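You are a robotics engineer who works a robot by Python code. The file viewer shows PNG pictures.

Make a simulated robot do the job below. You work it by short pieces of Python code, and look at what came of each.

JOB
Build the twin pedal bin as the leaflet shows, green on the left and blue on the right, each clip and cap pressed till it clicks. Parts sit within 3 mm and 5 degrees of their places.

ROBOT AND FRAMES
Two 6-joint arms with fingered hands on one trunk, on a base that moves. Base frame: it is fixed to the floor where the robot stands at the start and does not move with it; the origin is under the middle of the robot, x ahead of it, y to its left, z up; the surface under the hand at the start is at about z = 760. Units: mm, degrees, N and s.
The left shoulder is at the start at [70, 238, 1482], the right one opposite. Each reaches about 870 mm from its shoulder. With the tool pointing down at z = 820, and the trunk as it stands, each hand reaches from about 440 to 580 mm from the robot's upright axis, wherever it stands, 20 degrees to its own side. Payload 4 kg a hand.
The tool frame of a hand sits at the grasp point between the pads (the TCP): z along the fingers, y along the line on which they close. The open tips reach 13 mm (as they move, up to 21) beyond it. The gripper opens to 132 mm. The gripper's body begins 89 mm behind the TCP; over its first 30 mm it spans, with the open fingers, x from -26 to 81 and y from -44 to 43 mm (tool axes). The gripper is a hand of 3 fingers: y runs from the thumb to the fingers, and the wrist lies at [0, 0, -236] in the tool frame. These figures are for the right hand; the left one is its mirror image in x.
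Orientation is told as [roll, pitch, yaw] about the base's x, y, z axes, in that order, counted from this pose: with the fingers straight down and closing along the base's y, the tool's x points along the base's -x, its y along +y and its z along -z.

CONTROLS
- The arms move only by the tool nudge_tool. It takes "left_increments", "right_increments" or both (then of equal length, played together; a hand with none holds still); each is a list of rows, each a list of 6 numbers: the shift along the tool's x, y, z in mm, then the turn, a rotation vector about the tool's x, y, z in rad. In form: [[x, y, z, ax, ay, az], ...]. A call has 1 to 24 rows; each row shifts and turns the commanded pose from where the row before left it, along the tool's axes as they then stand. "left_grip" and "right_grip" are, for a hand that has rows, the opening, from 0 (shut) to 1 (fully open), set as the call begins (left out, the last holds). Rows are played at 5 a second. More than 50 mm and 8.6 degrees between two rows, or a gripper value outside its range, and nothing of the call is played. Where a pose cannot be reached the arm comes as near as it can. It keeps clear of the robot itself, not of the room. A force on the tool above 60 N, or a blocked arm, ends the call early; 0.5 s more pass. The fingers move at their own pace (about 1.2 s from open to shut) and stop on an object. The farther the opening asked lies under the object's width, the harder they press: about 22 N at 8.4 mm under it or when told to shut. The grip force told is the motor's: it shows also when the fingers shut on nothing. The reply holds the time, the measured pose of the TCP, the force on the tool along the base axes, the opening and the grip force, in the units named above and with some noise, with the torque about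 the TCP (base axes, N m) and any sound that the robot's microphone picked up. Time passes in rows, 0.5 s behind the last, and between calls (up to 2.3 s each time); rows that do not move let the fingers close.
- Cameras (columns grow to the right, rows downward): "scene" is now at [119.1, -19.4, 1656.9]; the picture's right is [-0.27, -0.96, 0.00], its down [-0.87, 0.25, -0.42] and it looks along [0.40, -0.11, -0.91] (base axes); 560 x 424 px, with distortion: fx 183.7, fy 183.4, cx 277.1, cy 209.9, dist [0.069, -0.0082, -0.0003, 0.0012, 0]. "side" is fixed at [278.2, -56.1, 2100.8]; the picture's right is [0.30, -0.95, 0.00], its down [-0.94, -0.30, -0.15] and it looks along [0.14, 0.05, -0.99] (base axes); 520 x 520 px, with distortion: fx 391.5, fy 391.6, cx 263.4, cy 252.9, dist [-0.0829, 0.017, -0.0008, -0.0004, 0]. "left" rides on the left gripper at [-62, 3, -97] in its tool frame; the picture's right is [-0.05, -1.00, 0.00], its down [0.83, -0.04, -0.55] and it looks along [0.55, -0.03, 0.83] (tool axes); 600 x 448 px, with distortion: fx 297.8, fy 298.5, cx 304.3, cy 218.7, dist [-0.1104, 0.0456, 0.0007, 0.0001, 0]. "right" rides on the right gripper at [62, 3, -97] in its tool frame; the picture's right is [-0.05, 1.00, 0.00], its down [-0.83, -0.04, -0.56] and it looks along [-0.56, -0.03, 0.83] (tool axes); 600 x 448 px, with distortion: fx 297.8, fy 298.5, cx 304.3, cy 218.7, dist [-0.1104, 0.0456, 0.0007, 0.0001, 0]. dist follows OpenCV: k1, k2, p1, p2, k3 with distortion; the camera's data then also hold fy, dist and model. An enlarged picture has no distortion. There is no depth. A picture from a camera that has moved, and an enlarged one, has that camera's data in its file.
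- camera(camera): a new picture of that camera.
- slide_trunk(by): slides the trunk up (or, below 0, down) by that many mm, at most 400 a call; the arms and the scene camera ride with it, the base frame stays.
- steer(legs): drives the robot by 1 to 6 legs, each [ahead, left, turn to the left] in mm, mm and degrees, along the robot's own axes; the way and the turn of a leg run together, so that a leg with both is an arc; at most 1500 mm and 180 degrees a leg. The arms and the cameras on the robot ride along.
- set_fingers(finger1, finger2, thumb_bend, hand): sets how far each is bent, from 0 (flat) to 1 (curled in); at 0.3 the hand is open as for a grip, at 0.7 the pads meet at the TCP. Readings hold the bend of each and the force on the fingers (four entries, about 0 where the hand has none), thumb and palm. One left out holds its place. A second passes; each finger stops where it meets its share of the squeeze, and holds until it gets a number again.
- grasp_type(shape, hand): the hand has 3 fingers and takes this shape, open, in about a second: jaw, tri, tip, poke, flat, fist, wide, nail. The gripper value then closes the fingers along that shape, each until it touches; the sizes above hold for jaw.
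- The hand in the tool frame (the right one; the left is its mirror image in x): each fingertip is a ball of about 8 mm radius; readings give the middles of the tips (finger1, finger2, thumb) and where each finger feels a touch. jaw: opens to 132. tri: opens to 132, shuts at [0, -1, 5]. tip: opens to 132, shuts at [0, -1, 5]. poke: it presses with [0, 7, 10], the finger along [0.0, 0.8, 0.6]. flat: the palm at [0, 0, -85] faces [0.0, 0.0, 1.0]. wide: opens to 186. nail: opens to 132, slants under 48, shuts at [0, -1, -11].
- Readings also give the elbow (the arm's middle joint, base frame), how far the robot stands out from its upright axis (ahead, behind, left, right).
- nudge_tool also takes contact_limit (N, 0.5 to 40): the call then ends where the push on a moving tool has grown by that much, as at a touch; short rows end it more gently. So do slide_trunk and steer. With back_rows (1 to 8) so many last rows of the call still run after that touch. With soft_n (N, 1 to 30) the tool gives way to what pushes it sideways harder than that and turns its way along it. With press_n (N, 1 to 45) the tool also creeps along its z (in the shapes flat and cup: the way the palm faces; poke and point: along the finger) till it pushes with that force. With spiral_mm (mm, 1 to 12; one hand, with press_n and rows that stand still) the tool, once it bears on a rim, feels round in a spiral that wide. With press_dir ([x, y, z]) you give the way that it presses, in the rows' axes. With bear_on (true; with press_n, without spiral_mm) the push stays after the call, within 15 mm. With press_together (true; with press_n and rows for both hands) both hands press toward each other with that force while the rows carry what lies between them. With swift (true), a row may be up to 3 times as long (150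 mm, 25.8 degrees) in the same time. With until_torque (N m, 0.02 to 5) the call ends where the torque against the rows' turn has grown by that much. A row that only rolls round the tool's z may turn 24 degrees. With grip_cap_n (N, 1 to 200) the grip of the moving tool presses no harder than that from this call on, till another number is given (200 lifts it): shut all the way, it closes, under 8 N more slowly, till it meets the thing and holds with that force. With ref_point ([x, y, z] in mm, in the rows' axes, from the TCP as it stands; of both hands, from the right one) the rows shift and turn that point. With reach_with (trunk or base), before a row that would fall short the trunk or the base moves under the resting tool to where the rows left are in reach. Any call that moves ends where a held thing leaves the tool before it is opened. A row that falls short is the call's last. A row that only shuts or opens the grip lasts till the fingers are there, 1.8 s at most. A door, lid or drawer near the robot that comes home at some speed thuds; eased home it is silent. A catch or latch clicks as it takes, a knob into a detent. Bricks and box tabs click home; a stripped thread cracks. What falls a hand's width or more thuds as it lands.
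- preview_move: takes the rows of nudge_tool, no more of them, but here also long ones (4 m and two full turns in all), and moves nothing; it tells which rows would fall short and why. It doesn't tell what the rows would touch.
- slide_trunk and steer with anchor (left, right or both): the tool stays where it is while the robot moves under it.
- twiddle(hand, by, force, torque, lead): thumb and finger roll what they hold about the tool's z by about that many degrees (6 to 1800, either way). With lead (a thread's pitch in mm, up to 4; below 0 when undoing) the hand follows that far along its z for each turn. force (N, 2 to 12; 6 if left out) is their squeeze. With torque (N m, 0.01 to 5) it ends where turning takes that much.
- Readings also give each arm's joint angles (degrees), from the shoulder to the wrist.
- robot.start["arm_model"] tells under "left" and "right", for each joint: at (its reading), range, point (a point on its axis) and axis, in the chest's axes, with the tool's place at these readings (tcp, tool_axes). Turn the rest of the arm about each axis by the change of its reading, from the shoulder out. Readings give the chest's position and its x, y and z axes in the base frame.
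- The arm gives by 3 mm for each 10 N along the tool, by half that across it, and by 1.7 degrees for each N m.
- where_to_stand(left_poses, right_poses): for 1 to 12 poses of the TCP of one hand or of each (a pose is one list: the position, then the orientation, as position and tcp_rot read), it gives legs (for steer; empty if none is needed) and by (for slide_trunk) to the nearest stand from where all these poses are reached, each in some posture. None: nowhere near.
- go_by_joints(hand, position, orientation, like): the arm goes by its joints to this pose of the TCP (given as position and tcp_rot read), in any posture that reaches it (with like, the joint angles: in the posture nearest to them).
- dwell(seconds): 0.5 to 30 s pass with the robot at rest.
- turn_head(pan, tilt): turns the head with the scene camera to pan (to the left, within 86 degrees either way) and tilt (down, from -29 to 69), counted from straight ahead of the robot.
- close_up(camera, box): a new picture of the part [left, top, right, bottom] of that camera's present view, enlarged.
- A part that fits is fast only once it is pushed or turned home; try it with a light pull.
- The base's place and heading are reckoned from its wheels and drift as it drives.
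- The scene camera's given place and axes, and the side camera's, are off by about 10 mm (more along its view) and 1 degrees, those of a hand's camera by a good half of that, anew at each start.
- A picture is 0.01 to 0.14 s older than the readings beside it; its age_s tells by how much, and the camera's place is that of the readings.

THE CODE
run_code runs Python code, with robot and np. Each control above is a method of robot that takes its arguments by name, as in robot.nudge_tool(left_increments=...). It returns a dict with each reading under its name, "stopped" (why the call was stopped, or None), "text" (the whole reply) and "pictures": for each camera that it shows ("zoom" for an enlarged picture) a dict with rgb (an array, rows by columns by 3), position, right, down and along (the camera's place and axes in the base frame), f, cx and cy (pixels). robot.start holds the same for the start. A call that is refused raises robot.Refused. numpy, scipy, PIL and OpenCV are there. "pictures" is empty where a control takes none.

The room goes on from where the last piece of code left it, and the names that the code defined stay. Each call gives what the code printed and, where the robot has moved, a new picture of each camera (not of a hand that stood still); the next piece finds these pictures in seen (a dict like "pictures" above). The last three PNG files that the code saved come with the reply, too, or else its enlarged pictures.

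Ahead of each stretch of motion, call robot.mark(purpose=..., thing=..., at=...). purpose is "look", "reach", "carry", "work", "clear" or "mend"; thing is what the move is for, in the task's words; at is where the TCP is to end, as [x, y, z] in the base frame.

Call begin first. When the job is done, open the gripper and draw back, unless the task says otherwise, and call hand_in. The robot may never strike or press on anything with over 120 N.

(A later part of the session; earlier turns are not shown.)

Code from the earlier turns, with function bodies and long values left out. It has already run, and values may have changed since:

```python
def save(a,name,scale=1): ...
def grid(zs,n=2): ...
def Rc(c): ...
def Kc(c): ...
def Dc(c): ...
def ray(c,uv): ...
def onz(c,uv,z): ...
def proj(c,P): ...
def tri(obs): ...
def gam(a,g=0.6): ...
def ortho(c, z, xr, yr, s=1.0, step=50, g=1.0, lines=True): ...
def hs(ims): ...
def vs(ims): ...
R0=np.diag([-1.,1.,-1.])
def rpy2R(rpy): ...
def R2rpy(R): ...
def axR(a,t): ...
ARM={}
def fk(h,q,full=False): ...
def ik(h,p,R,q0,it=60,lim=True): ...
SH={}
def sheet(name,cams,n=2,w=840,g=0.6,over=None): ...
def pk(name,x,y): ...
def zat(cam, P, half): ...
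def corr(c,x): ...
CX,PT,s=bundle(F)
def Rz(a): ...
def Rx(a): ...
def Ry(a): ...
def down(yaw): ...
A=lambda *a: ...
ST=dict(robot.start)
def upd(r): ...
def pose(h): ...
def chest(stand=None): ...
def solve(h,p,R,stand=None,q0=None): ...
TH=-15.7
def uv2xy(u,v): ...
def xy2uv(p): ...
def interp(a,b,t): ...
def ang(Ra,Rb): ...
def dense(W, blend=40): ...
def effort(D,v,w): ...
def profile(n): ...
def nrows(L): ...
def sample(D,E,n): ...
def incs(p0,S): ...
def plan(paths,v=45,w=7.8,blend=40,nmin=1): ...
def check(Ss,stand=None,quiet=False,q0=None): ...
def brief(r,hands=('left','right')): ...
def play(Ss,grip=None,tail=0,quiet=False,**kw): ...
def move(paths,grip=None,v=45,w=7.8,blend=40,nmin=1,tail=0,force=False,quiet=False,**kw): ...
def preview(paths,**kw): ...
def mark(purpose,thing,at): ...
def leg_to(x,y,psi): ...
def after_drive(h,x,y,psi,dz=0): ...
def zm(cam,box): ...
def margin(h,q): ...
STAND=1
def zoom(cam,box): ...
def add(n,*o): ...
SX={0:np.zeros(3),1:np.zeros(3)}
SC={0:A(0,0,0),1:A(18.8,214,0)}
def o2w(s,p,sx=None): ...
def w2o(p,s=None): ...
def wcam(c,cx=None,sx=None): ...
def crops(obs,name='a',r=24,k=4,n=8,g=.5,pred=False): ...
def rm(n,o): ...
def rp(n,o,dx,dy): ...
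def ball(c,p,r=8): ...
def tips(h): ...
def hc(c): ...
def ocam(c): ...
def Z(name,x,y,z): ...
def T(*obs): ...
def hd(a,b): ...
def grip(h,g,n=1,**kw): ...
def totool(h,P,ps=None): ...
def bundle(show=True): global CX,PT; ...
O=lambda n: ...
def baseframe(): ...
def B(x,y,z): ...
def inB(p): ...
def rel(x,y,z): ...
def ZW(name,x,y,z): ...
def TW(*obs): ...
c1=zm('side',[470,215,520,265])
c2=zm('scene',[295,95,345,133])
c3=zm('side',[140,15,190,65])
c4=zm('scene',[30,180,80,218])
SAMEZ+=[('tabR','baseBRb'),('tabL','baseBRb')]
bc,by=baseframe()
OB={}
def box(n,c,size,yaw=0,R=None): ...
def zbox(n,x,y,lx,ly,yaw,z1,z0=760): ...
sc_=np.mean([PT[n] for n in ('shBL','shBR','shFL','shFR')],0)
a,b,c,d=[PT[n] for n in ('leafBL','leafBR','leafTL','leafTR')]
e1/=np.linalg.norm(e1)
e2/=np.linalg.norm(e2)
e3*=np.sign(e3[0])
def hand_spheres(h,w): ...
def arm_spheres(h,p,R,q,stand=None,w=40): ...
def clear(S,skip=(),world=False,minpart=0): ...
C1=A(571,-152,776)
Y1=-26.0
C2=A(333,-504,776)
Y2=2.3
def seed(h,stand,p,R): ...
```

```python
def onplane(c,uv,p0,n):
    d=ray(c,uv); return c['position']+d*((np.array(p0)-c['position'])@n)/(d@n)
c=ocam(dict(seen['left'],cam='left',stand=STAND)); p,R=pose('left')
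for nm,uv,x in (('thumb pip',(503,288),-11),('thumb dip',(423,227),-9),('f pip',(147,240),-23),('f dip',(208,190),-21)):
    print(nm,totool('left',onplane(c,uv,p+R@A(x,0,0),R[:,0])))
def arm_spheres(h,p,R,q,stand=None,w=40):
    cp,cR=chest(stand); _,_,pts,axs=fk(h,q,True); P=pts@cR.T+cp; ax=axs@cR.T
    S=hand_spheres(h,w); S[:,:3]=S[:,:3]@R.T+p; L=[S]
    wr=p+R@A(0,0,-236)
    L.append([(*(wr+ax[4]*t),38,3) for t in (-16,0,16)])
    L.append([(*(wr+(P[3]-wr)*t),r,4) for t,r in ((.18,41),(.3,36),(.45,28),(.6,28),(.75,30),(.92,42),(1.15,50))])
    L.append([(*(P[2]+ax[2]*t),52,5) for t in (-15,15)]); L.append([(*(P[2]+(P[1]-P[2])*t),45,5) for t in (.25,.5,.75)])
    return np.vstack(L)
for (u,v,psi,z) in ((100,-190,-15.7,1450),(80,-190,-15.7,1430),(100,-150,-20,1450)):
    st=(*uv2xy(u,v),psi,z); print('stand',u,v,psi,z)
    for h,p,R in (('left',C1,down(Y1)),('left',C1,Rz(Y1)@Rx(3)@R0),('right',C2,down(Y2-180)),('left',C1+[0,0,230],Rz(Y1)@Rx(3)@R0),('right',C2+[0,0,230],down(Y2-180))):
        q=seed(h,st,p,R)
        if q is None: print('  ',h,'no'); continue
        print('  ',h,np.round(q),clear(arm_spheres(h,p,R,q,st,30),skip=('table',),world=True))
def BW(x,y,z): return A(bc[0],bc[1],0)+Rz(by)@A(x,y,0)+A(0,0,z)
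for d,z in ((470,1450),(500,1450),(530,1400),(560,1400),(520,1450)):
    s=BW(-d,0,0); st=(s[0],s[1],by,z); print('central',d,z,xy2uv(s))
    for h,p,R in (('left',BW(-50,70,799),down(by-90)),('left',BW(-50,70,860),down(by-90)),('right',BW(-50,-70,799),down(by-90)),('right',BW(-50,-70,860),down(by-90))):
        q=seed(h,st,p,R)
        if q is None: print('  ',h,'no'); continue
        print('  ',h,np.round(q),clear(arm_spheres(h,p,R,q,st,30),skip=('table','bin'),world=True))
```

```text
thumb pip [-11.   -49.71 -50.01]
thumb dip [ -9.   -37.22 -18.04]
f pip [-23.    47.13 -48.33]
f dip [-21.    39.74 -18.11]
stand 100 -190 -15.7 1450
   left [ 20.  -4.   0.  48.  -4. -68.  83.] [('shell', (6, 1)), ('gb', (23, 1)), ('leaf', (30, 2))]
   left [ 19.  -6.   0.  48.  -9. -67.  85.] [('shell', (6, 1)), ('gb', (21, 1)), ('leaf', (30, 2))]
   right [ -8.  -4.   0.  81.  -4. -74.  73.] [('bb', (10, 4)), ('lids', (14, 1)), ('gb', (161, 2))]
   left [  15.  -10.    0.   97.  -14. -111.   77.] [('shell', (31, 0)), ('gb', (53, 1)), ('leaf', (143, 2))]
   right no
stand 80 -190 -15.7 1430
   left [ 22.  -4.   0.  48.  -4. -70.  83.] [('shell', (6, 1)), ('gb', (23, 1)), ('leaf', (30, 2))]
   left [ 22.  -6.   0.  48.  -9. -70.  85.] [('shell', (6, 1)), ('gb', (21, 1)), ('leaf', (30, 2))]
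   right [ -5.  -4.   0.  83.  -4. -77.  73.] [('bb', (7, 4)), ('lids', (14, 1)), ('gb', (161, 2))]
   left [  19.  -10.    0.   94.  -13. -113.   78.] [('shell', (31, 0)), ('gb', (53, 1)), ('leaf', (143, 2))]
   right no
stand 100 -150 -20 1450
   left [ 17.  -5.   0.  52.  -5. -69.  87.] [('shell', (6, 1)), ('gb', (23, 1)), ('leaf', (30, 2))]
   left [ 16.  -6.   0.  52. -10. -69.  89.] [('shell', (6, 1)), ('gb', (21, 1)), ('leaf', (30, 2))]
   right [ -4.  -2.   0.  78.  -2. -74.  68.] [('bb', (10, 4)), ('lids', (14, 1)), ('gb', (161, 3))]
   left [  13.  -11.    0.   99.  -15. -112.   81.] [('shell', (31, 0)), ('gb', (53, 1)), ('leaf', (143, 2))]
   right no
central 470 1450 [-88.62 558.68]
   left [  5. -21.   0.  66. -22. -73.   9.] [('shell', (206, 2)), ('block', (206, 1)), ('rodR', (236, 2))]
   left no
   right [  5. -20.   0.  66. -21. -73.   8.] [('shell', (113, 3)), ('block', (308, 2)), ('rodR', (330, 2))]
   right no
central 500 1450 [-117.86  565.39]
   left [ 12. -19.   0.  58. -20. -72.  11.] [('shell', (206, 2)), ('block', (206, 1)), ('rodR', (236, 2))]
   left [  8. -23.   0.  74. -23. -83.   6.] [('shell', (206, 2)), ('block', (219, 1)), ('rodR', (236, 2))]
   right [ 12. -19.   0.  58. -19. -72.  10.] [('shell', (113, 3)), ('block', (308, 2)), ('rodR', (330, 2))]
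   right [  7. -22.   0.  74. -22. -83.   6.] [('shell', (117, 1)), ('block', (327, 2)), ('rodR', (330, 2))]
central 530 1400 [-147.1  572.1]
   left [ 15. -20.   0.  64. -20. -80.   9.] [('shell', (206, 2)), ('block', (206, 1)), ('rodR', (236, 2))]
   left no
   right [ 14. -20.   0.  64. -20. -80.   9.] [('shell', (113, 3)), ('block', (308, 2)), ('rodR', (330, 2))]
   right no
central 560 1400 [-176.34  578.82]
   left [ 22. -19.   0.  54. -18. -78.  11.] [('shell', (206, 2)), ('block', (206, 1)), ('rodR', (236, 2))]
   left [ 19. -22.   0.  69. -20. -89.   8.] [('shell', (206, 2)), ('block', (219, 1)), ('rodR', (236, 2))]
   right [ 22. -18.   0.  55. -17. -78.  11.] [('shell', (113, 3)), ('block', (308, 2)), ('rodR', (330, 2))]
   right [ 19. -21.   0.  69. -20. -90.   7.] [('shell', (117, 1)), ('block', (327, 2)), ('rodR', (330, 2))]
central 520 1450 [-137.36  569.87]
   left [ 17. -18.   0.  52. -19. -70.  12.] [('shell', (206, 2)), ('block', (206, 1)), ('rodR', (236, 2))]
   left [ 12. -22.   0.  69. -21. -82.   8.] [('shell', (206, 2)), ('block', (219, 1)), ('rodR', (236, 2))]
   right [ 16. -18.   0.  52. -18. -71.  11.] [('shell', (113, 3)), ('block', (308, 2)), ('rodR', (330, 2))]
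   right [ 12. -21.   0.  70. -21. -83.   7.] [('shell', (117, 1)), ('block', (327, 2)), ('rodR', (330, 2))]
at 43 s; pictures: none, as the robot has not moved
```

```python
def hand_spheres(h,w):
    s=1 if h=='right' else -1; yt=w/2+8; S=[]
    for x,sg in ((12,1),(-12,1),(0,-1)):
        pip=49+(yt-28)*0.42; dip=38+(yt-28)*0.75
        pts=[A(x,sg*yt,5),A(x,sg*dip,-18),A(x,sg*pip,-49),A(x,sg*31,-95)]
        S.append((*pts[0],8.5,0))
        for a,b,r in zip(pts,pts[1:],(9.5,11.5,11.5)):
            for t in (0.34,0.67,1): S.append((*(a+(b-a)*t),r,1))
    for y in (-16,0,16):
        for z in (-114,-132): S.append((0,y,z,28,2))
    for z in (-100,-120): S+=[(s*64,3,z,19,2),(s*42,3,z-8,18,2),(-s*45,3,z-5,17,2)] if h=='left' else [(s*64,3,z,19,2),(s*42,3,z-8,18,2)]
    for z in (-160,-190): S.append((0,0,z,34,2))
    return np.array(S)
def new_stand():
    global STAND
    old=STAND; STAND=max(SX)+1; x,y,_=ST['robot x, y, heading']; SC[STAND]=A(x,y,0)
    d=o2w(old,SC[STAND])-SC[STAND]; SX[STAND]=A(d[0],d[1],SX[old][2])
def drive(xw,yw,psiw,via=(),**kw):
    legs=[]; keep=list(ST['robot x, y, heading'])
    for (a,b,c) in list(via)+[(xw,yw,psiw)]:
        p=w2o(A(a,b,0)); t=c-SX[STAND][2]; legs.append(leg_to(p[0],p[1],t)); ST['robot x, y, heading']=[p[0],p[1],t]
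    ST['robot x, y, heading']=keep
    r=upd(robot.steer(legs=legs,**kw)); new_stand(); print('legs',np.round(legs,1).tolist(),'->',r['robot x, y, heading']); brief(r); return r
def trunk(z,**kw):
    r=upd(robot.slide_trunk(by=float(z-ST['chest position'][2]),**kw)); print('chest',r['chest position'],r['stopped']); return r
mark('reach','white pedal clips',w2o(C1))
trunk(1455)
r=drive(*uv2xy(100,-180),-15.7)
c1=zm('left',[0,0,600,448]); c2=zm('right',[0,0,600,448]); c3=zat('scene',w2o(C1),250); c4=zat('scene',w2o(C2),250)
sheet('a',[c1,c2,c3,c4],g=.75); SH['a18']=SH['a']
```

```text
chest [26.1, 213.1, 1453.7] None
legs [[171.1, -372.2, 10.3]] -> [65.5, -193.8, -13.3]
t=46.7 stop=None
 left p=[671.6, -66.9, 1054.5] rpy=[0.0, 0.0, -19.0] F=[-0.6, -0.4, 0.0] M=[-0.05, 0.02, 0.02] w=40.2 gf=0.0 ff=[0.0, 0.0, 0.1, 0.0, 0.1, 0.0] q=[30, 4, 0, 84, 4, -114, 84]
 right p=[485.8, -646.2, 1054.5] rpy=[0.0, 0.1, -13.6] F=[-0.7, -0.4, -0.2] M=[0.01, 0.0, -0.01] w=131.6 gf=0.1 ff=[0.1, 0.0, 0.0, 0.0, 0.0, 0.0] q=[23, 18, 0, 92, 18, -115, -89]
at 47 s; pictures: scene, right, left, side, a.png
```

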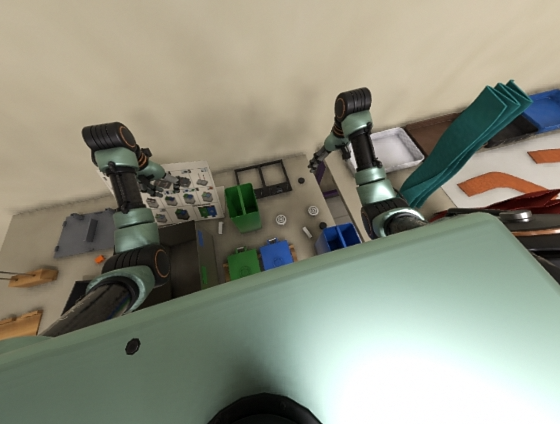

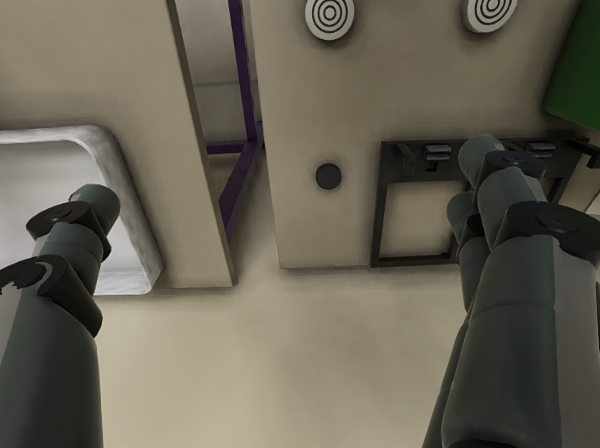

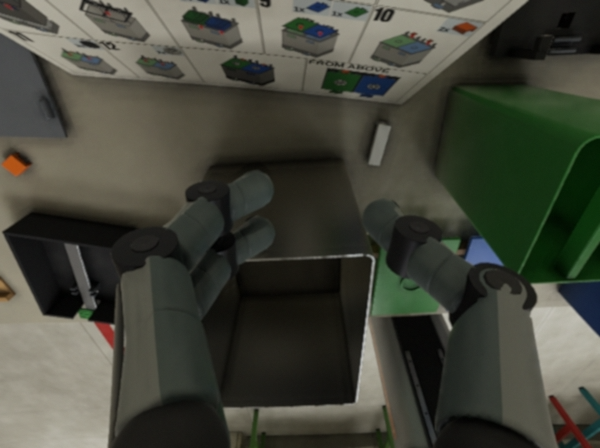

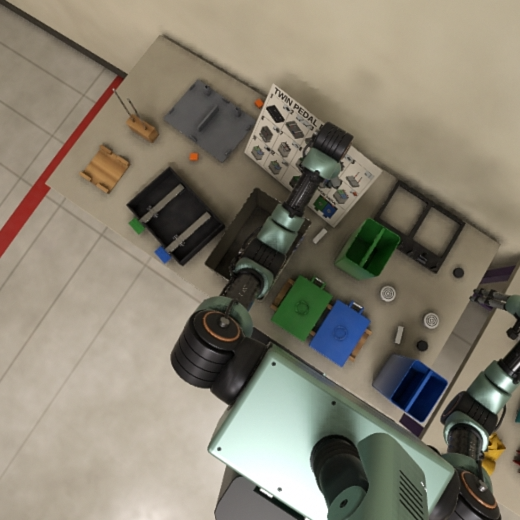

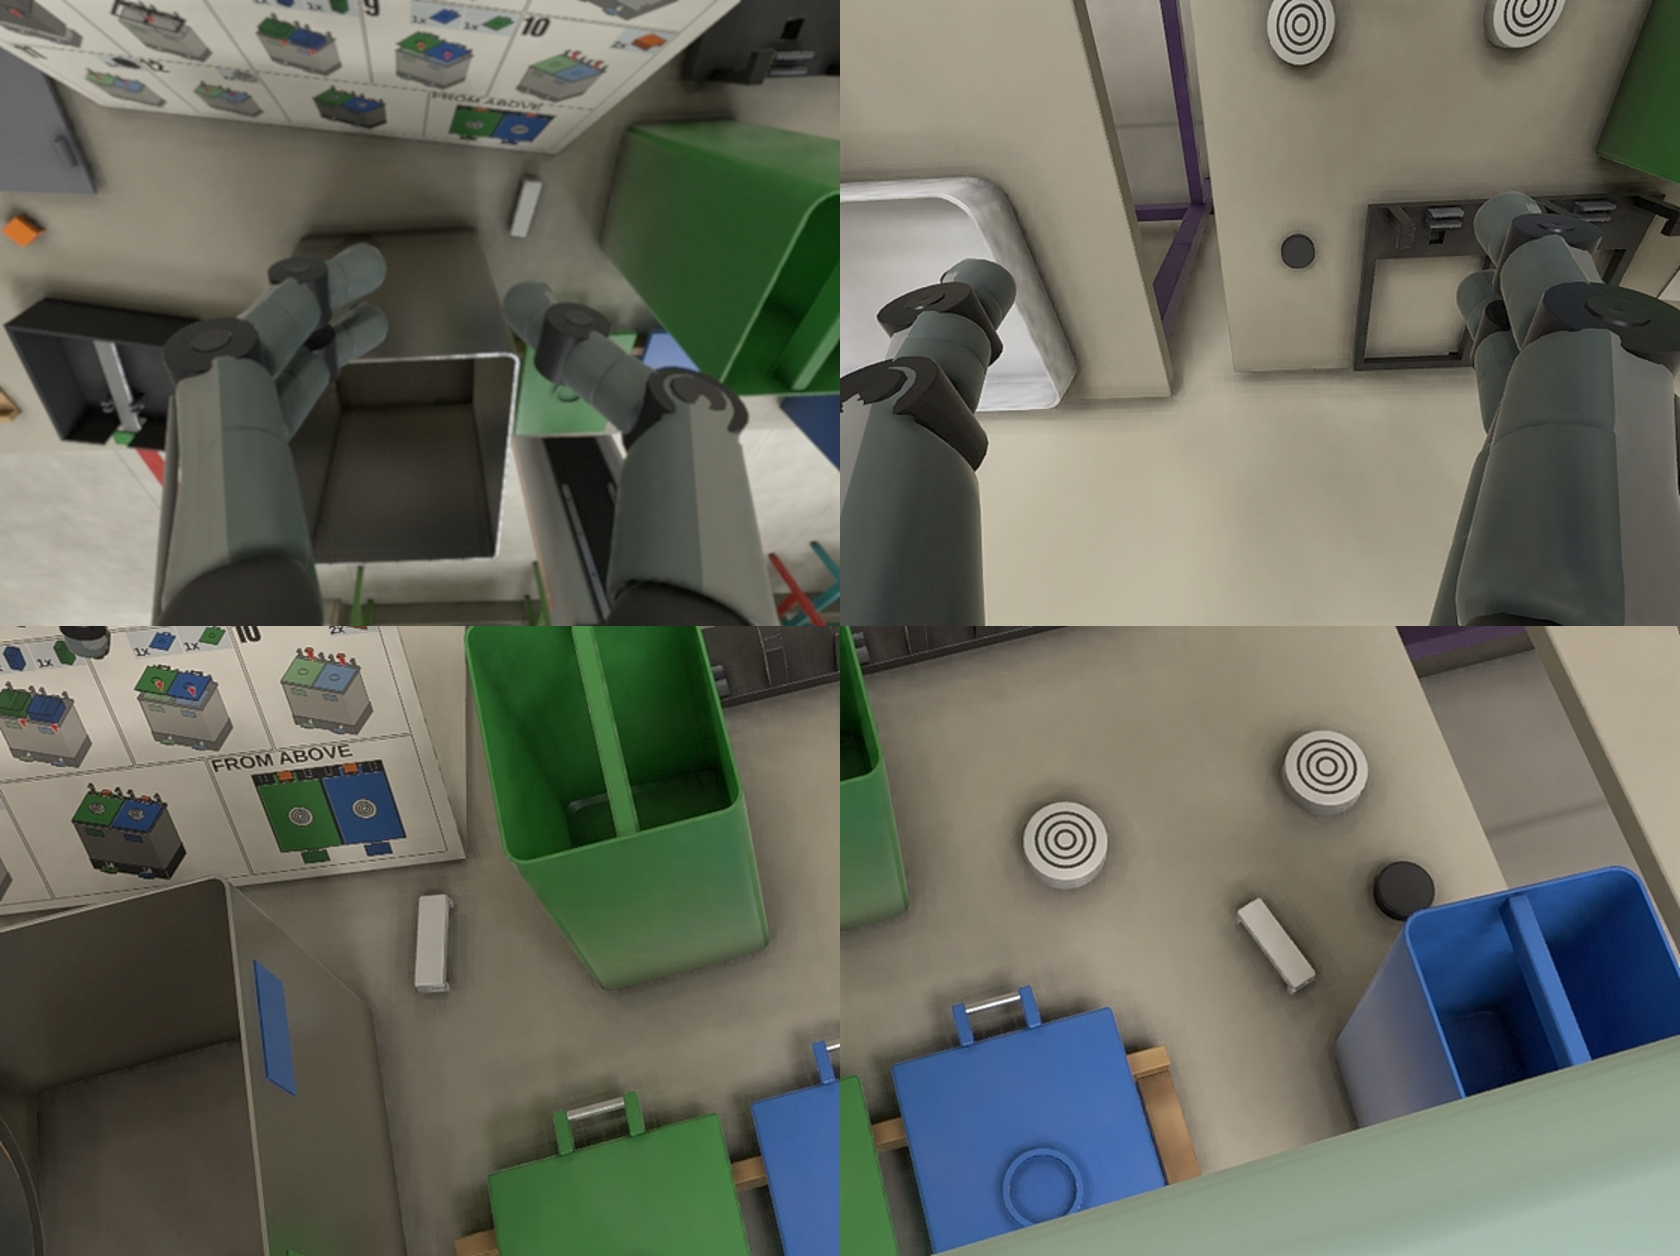

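```python
c1=zat('side',w2o(A(360,-530,775)),130); c2=zm('right',[290,0,560,290]); c3=zm('left',[320,60,440,180]); c4=zat('side',w2o(BW(0,0,790)),190)
sheet('b',[c1,c4,c2,c3],g=[.8,.5,.7,.8]); SH['b18']=SH['b']
for n,*o in (('leafb',364,808),('leafg',300,816),('leafBR',466,858),('wc1a',419,896),('wc1b',446,894),('wc1c',443,984),('wc1d',416,986),('shBR',226,879),('cap1',1065,840),('cap2',1326,767),('bring',1043,1186),('blidBR',1112,1008),('wc2a',1237,909),('wc2b',1259,897),('wc2c',1315,975),('wc2d',1293,987),('filt2',1405,890),('cap2',1300,25),('cap1',1529,6),('filt1',1297,252),('tabR',1234,372),('frFarR',1353,371),('frNearR',1368,206),('baseBL',5,326),('baseFL',62,441),('leafBR',555,154),('leafb',516,129),('leafg',475,125),('deckFR',94,191),('shBR',517,356),('shFR',496,557)): add(n,('a18',*o))
add('wc2a',('b2',366,228)); add('wc2b',('b2',328,251)); add('wc2c',('b2',194,112)); add('wc2d',('b2',232,87)); add('filt2',('b16',681,562))
SAMEZ+=[('wc1a','wc1b'),('wc1a','wc1c'),('wc1c','wc1d'),('wc2a','wc2b'),('wc2a','wc2c'),('wc2c','wc2d'),('wc1a','wc2a'),('filt1','filt2')]
bundle()
for n in ('wc1a','wc1b','wc1c','wc1d','wc2a','wc2b','wc2c','wc2d','filt1','filt2','cap1','gring'): print(n,PT[n],O(n))
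```

```text
side [-5.13 -4.49  5.22 -0.76 -0.35 -0.68] +- [2.47 3.28 2.87 0.14 0.1  0.12]
scene [ 6.99 -3.52 -2.76 -0.02 -0.5   0.22] +- [1.71 2.82 2.56 0.13 0.12 0.11]
left [-4.47 -1.91 -9.82 -0.15  0.26  0.46] +- [0.57 2.17 2.3  0.13 0.09 0.11]
right [ 6.68 -0.27  8.04  0.31  0.15  0.37] +- [1.66 2.49 2.42 0.15 0.15 0.14]
stand 2 [-4.9  -0.14 -1.06] rms 0.76 pose noise max [0.38 0.29 0.45 0.05 0.07 0.07]
 outlier ('baseBR', ('a0', 1606, 379)) [ 1.37 -3.89]
 outlier ('baseBR', ('b2', 1611, 844)) [-1.19  3.21]
 outlier ('baseFL', ('a3', 898, 1225)) [0.07 4.64]
 outlier ('filt1', ('b16', 322, 1122)) [2.31 2.22]
 outlier ('bring', ('b16', 258, 487)) [2.62 3.4 ]
wc1a [ 601.96 -157.39  773.34] [ 606.09 -147.21  773.34]
wc1b [ 595.07 -172.28  773.37] [ 599.47 -162.23  773.37]
wc1c [ 543.2  -147.96  773.5 ] [ 547.16 -138.88  773.5 ]
wc1d [ 550.06 -132.91  773.43] [ 553.74 -123.7   773.43]
wc2a [ 362.07 -496.81  773.26] [ 372.53 -491.03  773.26]
wc2b [ 362.31 -513.4   773.24] [ 373.08 -507.61  773.24]
wc2c [ 305.88 -515.11  773.26] [ 316.69 -510.37  773.26]
wc2d [ 305.86 -499.21  773.26] [ 316.37 -494.46  773.26]
filt1 [ 599.94 -651.39  769.42] [ 613.23 -641.17  769.42]
filt2 [ 321.48 -594.96  769.43] [ 333.77 -589.91  769.43]
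cap1 [ 453.94 -431.16  776.36] [ 463.17 -423.68  776.36]
gring [ 317.51 -164.71  800.23] [ 321.82 -159.81  800.23]
at 47 s; pictures: b.png
```

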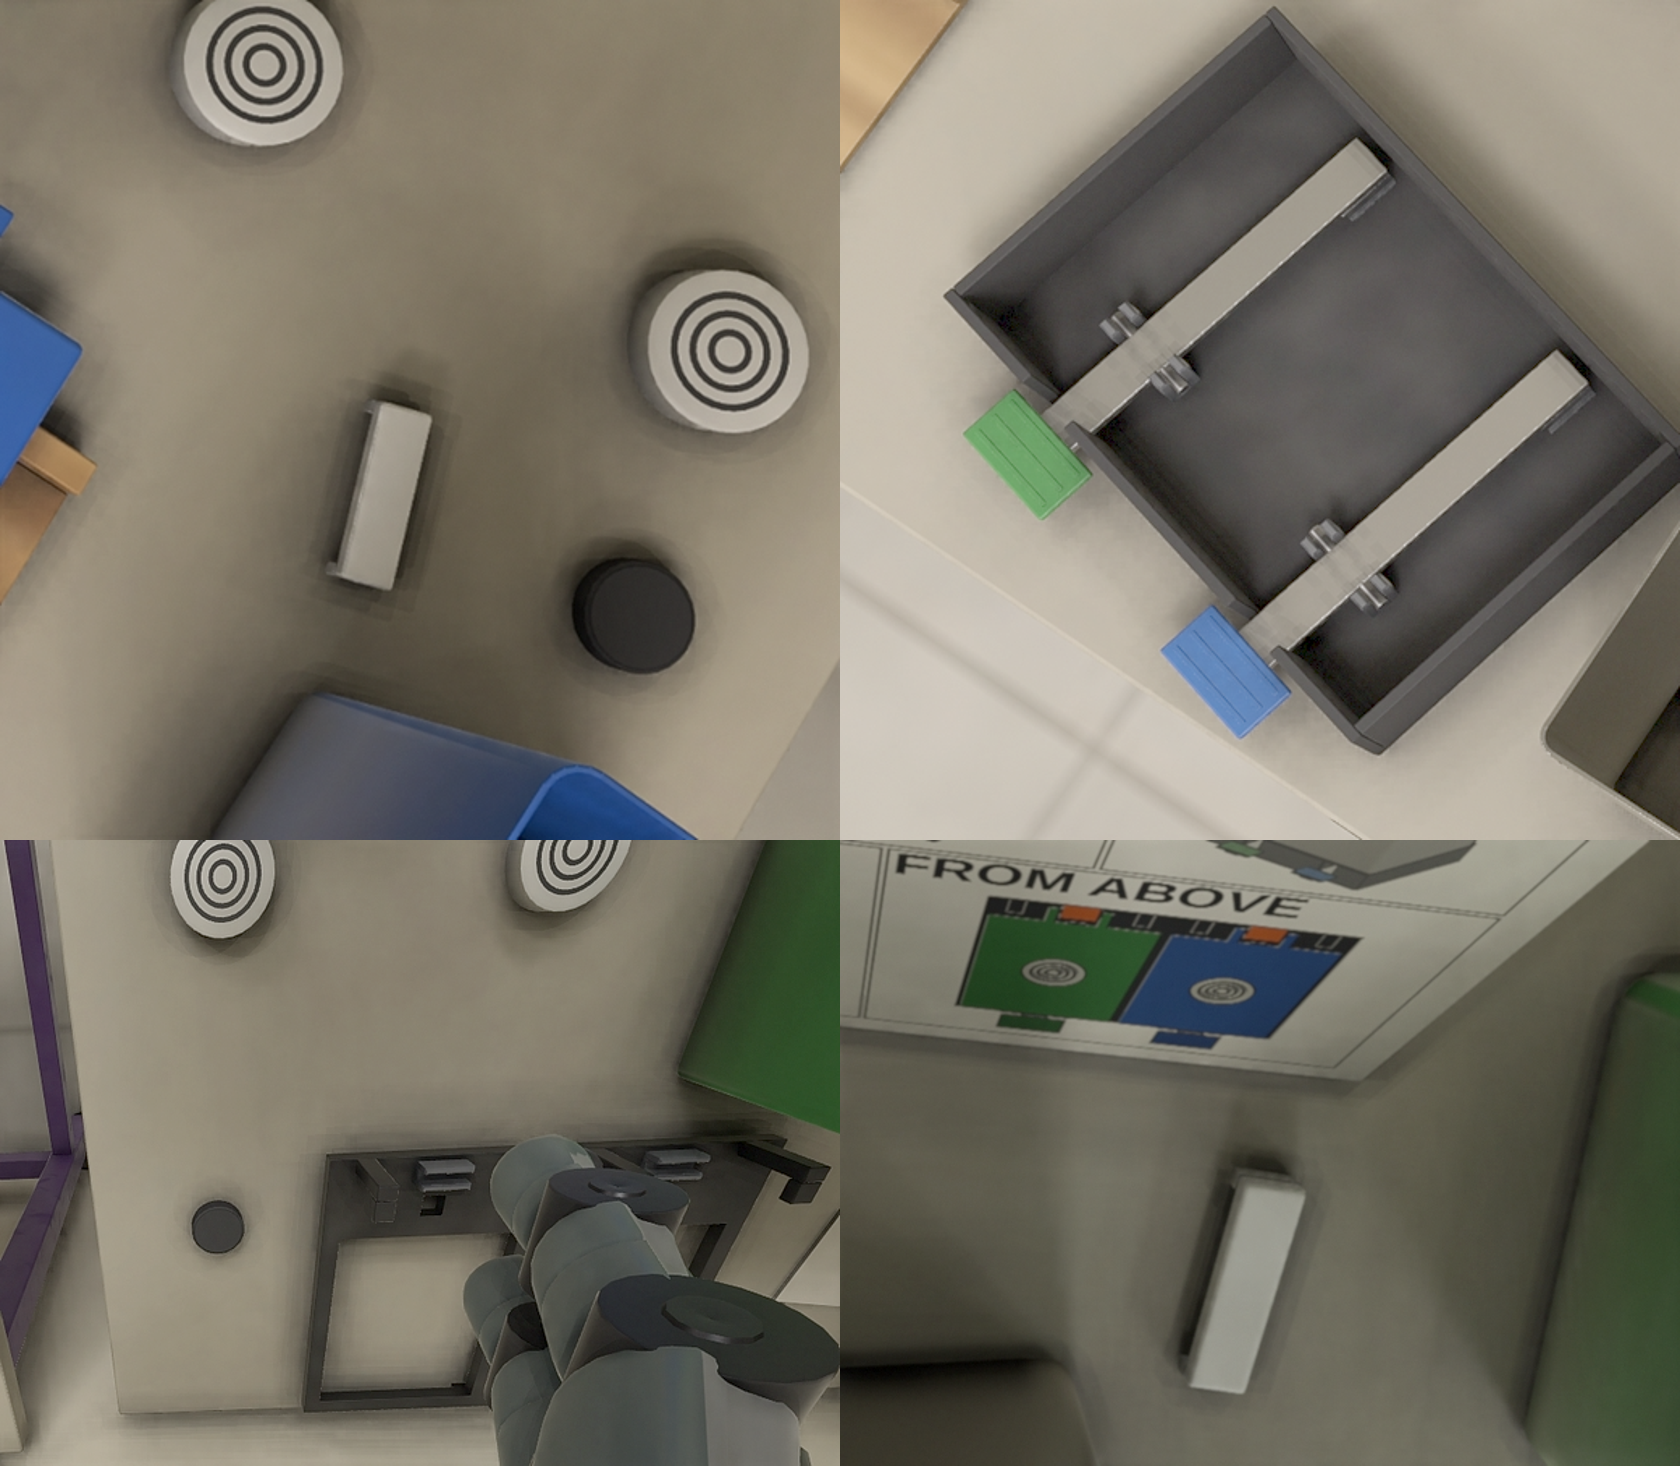

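```python
def pathclear(Ss,w,skip=('table',),minpart=0):
    for h,S in Ss.items():
        q=np.array(ST[h+'_joint angles']); worst={}
        for i,(p,R) in enumerate(S):
            q,e=solve(h,p,R,None,q)
            for n,(d,part) in clear(arm_spheres(h,p,R,q,None,w[h] if isinstance(w,dict) else w),skip,minpart=minpart):
                if n not in worst or d<worst[n][0]: worst[n]=(d,part,i)
        print(h,'clearance',sorted(worst.items(),key=lambda x:x[1][0])[:4])
c1p=np.mean([O('wc1'+k) for k in 'abcd'],0); y1=(hd(O('wc1d'),O('wc1a'))+hd(O('wc1c'),O('wc1b')))/2
c2p=np.mean([O('wc2'+k) for k in 'abcd'],0); y2=(hd(O('wc2d'),O('wc2a'))+hd(O('wc2c'),O('wc2b')))/2
print(c1p,y1,c2p,y2)
RL=Rz(y1)@Rx(3)@R0; RR=down(y2-180)
W={'left':[(c1p+[8,-16,250],RL,50),(c1p+[2,-8,130],RL,30),(c1p+[1,-2,42],RL)],
   'right':[(A(450,-560,1015),down(-75),60),(A(385,-505,915),down(-150),50),(c2p+[2,0,42],RR)]}
Ss=plan(W,v=35); check(Ss); pathclear(Ss,32)
preview(W)
```

```text
[ 576.62 -143.01  773.41] -24.125701128587234 [ 344.67 -500.87  773.26] 3.152714981229238
left rows 23 margins [2, 2, 2, 2, 2, 2, 3, 4, 6, 8, 8, 8, 9, 10, 10, 11, 11, 12, 12, 13, 13, 14, 14] dq 4 q [ 17.  -9.   0.  58. -12. -75.  85.]
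right rows 23 margins [1, 0, 0, 0, 0, 0, 1, 1, 2, 3, 4, 6, 7, 9, 10, 12, 14, 17, 20, 22, 22, 22, 22] dq 8 q [-10.  -1.   0.  90.  -1. -80.  73.]
left clearance [('shell', (9, 1, 20)), ('gb', (17, 1, 13)), ('leaf', (46, 2, 22))]
right clearance [('bb', (28, 2, 22)), ('lids', (40, 1, 22)), ('gb', (136, 2, 17)), ('frame', (238, 0, 8))]
left rows 23 margins [2, 2, 2, 2, 2, 2, 3, 4, 6, 8, 8, 8, 9, 10, 10, 11, 11, 12, 12, 13, 13, 14, 14] dq 4 q [ 17.  -9.   0.  58. -12. -75.  85.]
right rows 23 margins [1, 0, 0, 0, 0, 0, 1, 1, 2, 3, 4, 6, 7, 9, 10, 12, 14, 17, 20, 22, 22, 22, 22] dq 8 q [-10.  -1.   0.  90.  -1. -80.  73.]
left hand would fall short: row 8, 9, 10, 11 (row 8: the arm would meet the robot's body; short by 15.0 mm and 1.0 degrees; another posture of the arm reaches the last pose; with reach_with the robot looks for a place from which the rows are in reach)
left fingertips at the last pose, as now bent (base frame): [[600.0, -124.0, 812.0], [578.0, -116.0, 811.0], [566.0, -172.0, 810.0]]
right fingertips at the last pose, as now bent (base frame): [[362.0, -575.0, 809.0], [339.0, -577.0, 809.0], [342.0, -427.0, 810.0]]
at 47 s; pictures: scene, side
```

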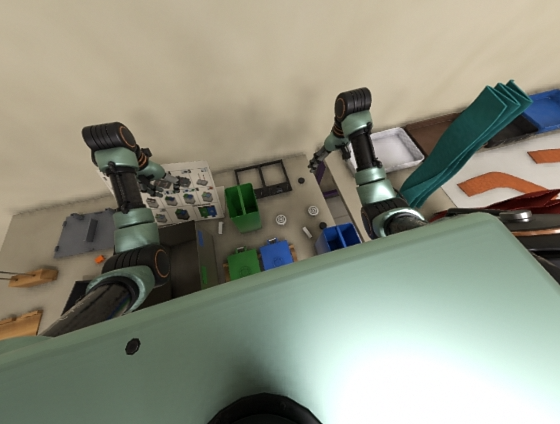

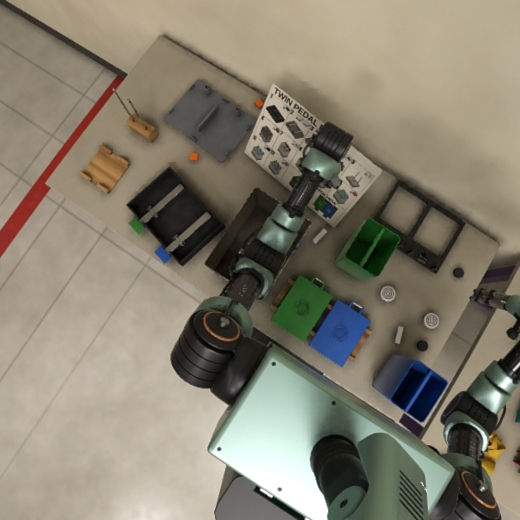

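```python
import re
def q2pose(h,q):
    cp,cR=chest(); p,R=fk(h,q); return cp+cR@p,cR@R
for h in ('left',):
  for j1,j4 in ((-15,90),(0,80),(10,60),(15,95),(20,60),(30,60),(40,70),(55,40),(70,30)):
    S=[q2pose(h,[j1,j2,0,j4,0,-80,80]) for j2 in range(0,-23,-1)]
    t=robot.preview_move(**{h+'_increments':incs(pose(h),S)})['text']
    m=re.search(r'fall short: row (\d+).*?\((.*?);',t)
    print(h,j1,j4,(1-int(m.group(1)),m.group(2)) if m else 'ok')
```

```text
left -15 90 (-11, "row 12: the arm would meet the robot's body")
left 0 80 (-11, "row 12: the arm would meet the robot's body")
left 10 60 (-11, "row 12: the arm would meet the robot's body")
left 15 95 (-10, "row 11: the arm would meet the robot's body")
left 20 60 (-11, "row 12: the arm would meet the robot's body")
left 30 60 (-14, "row 15: the arm would meet the robot's body")
left 40 70 (-16, "row 17: the arm would meet the robot's body")
left 55 40 (-20, "row 21: the arm would meet the robot's body")
left 70 30 (-22, "row 23: the arm would meet the robot's body")
at 47 s; pictures: scene, side
```

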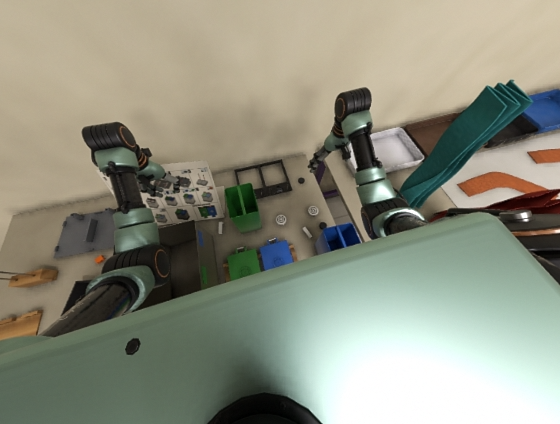

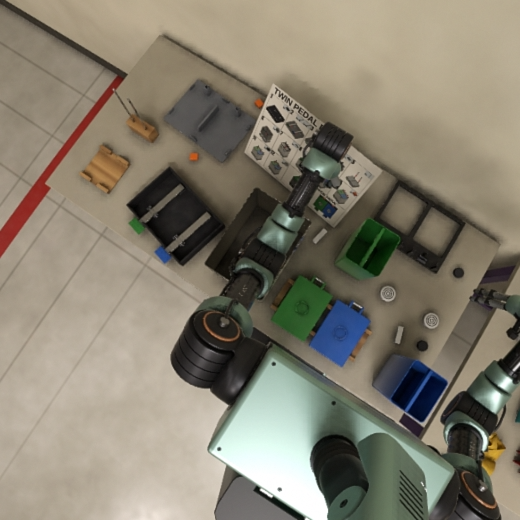

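```python
def margin(h,q):
    r=ARM[h]['rng']; m=np.minimum(q-r[:,0],r[:,1]-q); m[2]=999; m[3]=min(q[3]-18,m[3]); m[1]=min(m[1],76-q[1],q[1]+10+max(0,q[0]-20)*0.27); return m.min()
def preview(paths,**kw):
    Ss=plan(paths,**kw); check(Ss); a={}
    for h,S in Ss.items():
        k=-(-len(S)//24); S2=S[k-1::k]+([S[-1]] if len(S)%k else [])
        a[h+'_increments']=incs(pose(h),S2[-24:])
    print('\n'.join(l for l in robot.preview_move(**a)['text'].split('\n') if 'fingertips' not in l))
    return Ss
RL=down(y1)
W['left']=[(c1p+[30,-12,250],RL,50),(c1p+[15,-8,130],RL,30),(c1p+[2,-2,42],RL)]
Ss=preview(W,v=35); pathclear(Ss,30)
```

```text
left rows 23 margins [2, 2, 2, 2, 2, 3, 2, 1, -1, -1, -1, -1, -1, 0, 0, 0, 1, 1, 1, 2, 2, 2, 2] dq 3 q [ 17.  -8.   0.  57.  -8. -75.  84.]
right rows 23 margins [1, 0, 0, 0, 0, 0, 1, 1, 2, 3, 4, 6, 7, 9, 10, 10, 9, 9, 9, 9, 9, 9, 9] dq 8 q [-10.  -1.   0.  90.  -1. -80.  73.]
left hand would fall short: row 9, 10, 11, 12, 13, 14 (row 9: the arm would meet the robot's body; short by 8.0 mm and 0.0 degrees; another posture of the arm reaches the last pose; with reach_with the robot looks for a place from which the rows are in reach)
left clearance [('shell', (10, 1, 21)), ('gb', (24, 1, 13)), ('leaf', (45, 2, 22))]
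right clearance [('bb', (28, 2, 22)), ('lids', (41, 1, 22)), ('gb', (136, 2, 17)), ('frame', (239, 0, 8))]
at 47 s; pictures: scene, side
```

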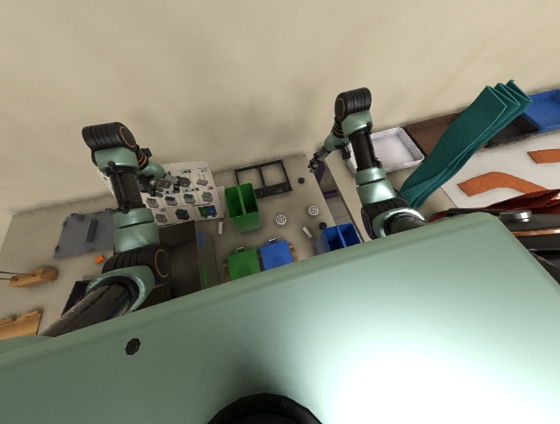

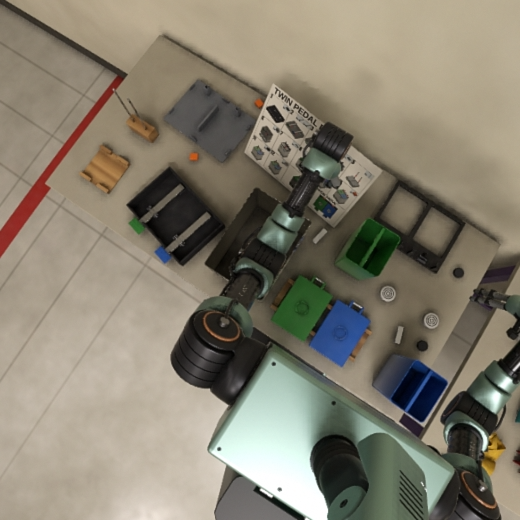

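```python
W['left']=[(c1p+[52,2,240],RL,50),(c1p+[34,-1,130],RL,30),(c1p+[3,-1,42],RL)]
Ss=preview(W,v=35); pathclear(Ss,30)
```

```text
left rows 23 margins [2, 3, 3, 4, 5, 6, 5, 4, 3, 2, 2, 2, 2, 2, 2, 2, 2, 2, 2, 2, 2, 2, 2] dq 2 q [ 18.  -8.   0.  57.  -8. -75.  84.]
right rows 23 margins [1, 0, 0, 0, 0, 0, 1, 1, 2, 3, 4, 6, 7, 9, 10, 10, 9, 9, 9, 9, 9, 9, 9] dq 8 q [-10.  -1.   0.  90.  -1. -80.  73.]
every row is in reach
left clearance [('shell', (10, 1, 22)), ('gb', (28, 1, 21)), ('leaf', (45, 2, 22))]
right clearance [('bb', (28, 2, 22)), ('lids', (41, 1, 22)), ('gb', (136, 2, 17)), ('frame', (239, 0, 8))]
at 47 s; pictures: scene, side
```

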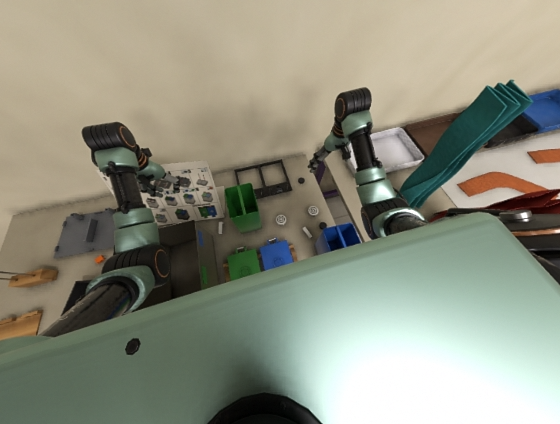

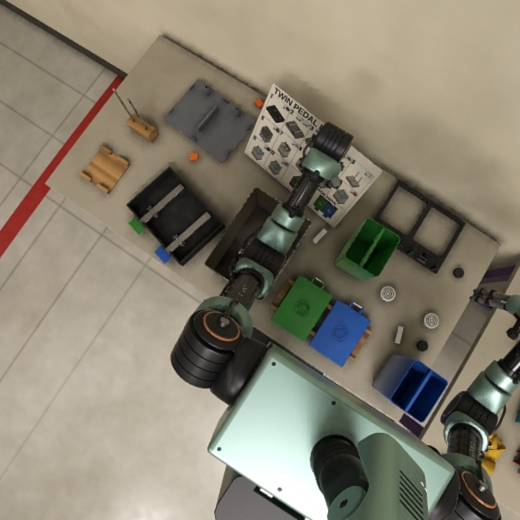

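```python
mark('reach','white pedal clips',c1p+[3,-1,42])
r=play(Ss,grip={'left':0.24,'right':0.26})
print(r['left_fingertips'],r['right_fingertips'])
c1=zm('left',[200,90,440,290]); c2=zm('right',[170,90,410,290]); c3=zm('left',[0,0,600,448]); c4=zm('right',[0,0,600,448])
sheet('a',[c1,c2,c3,c4],g=.7); SH['a19']=SH['a']
```

```text
t=52.4 stop=None
 left p=[578.4, -143.6, 815.0] rpy=[0.0, 0.1, -24.0] F=[0.2, 0.1, 0.6] M=[-0.03, -0.01, 0.02] w=32.2 gf=0.0 ff=[0.1, 0.0, 0.0, 0.1, 0.1, 0.0] q=[17, -8, 0, 59, -8, -76, 84]
 right p=[347.7, -502.3, 813.8] rpy=[0.0, 0.1, -176.8] F=[-0.2, -0.2, -0.1] M=[0.01, 0.02, -0.01] w=33.6 gf=0.1 ff=[0.0, 0.0, 0.1, 0.0, 0.0, 0.0] q=[-11, -1, 0, 91, -1, -80, 73]
 NOTE left joints allow a turn about the tool's z of: [250.0, -80.0] | right joints allow a turn about the tool's z of: [90.0, -240.0]
[[-12.4, 23.2, 4.9], [11.7, 24.0, 5.5], [0.3, -25.0, 4.5]] [[11.6, 24.4, 5.3], [-11.5, 25.1, 5.0], [-0.2, -25.7, 3.3]]
at 52 s; pictures: scene, right, left, side, a.png
```

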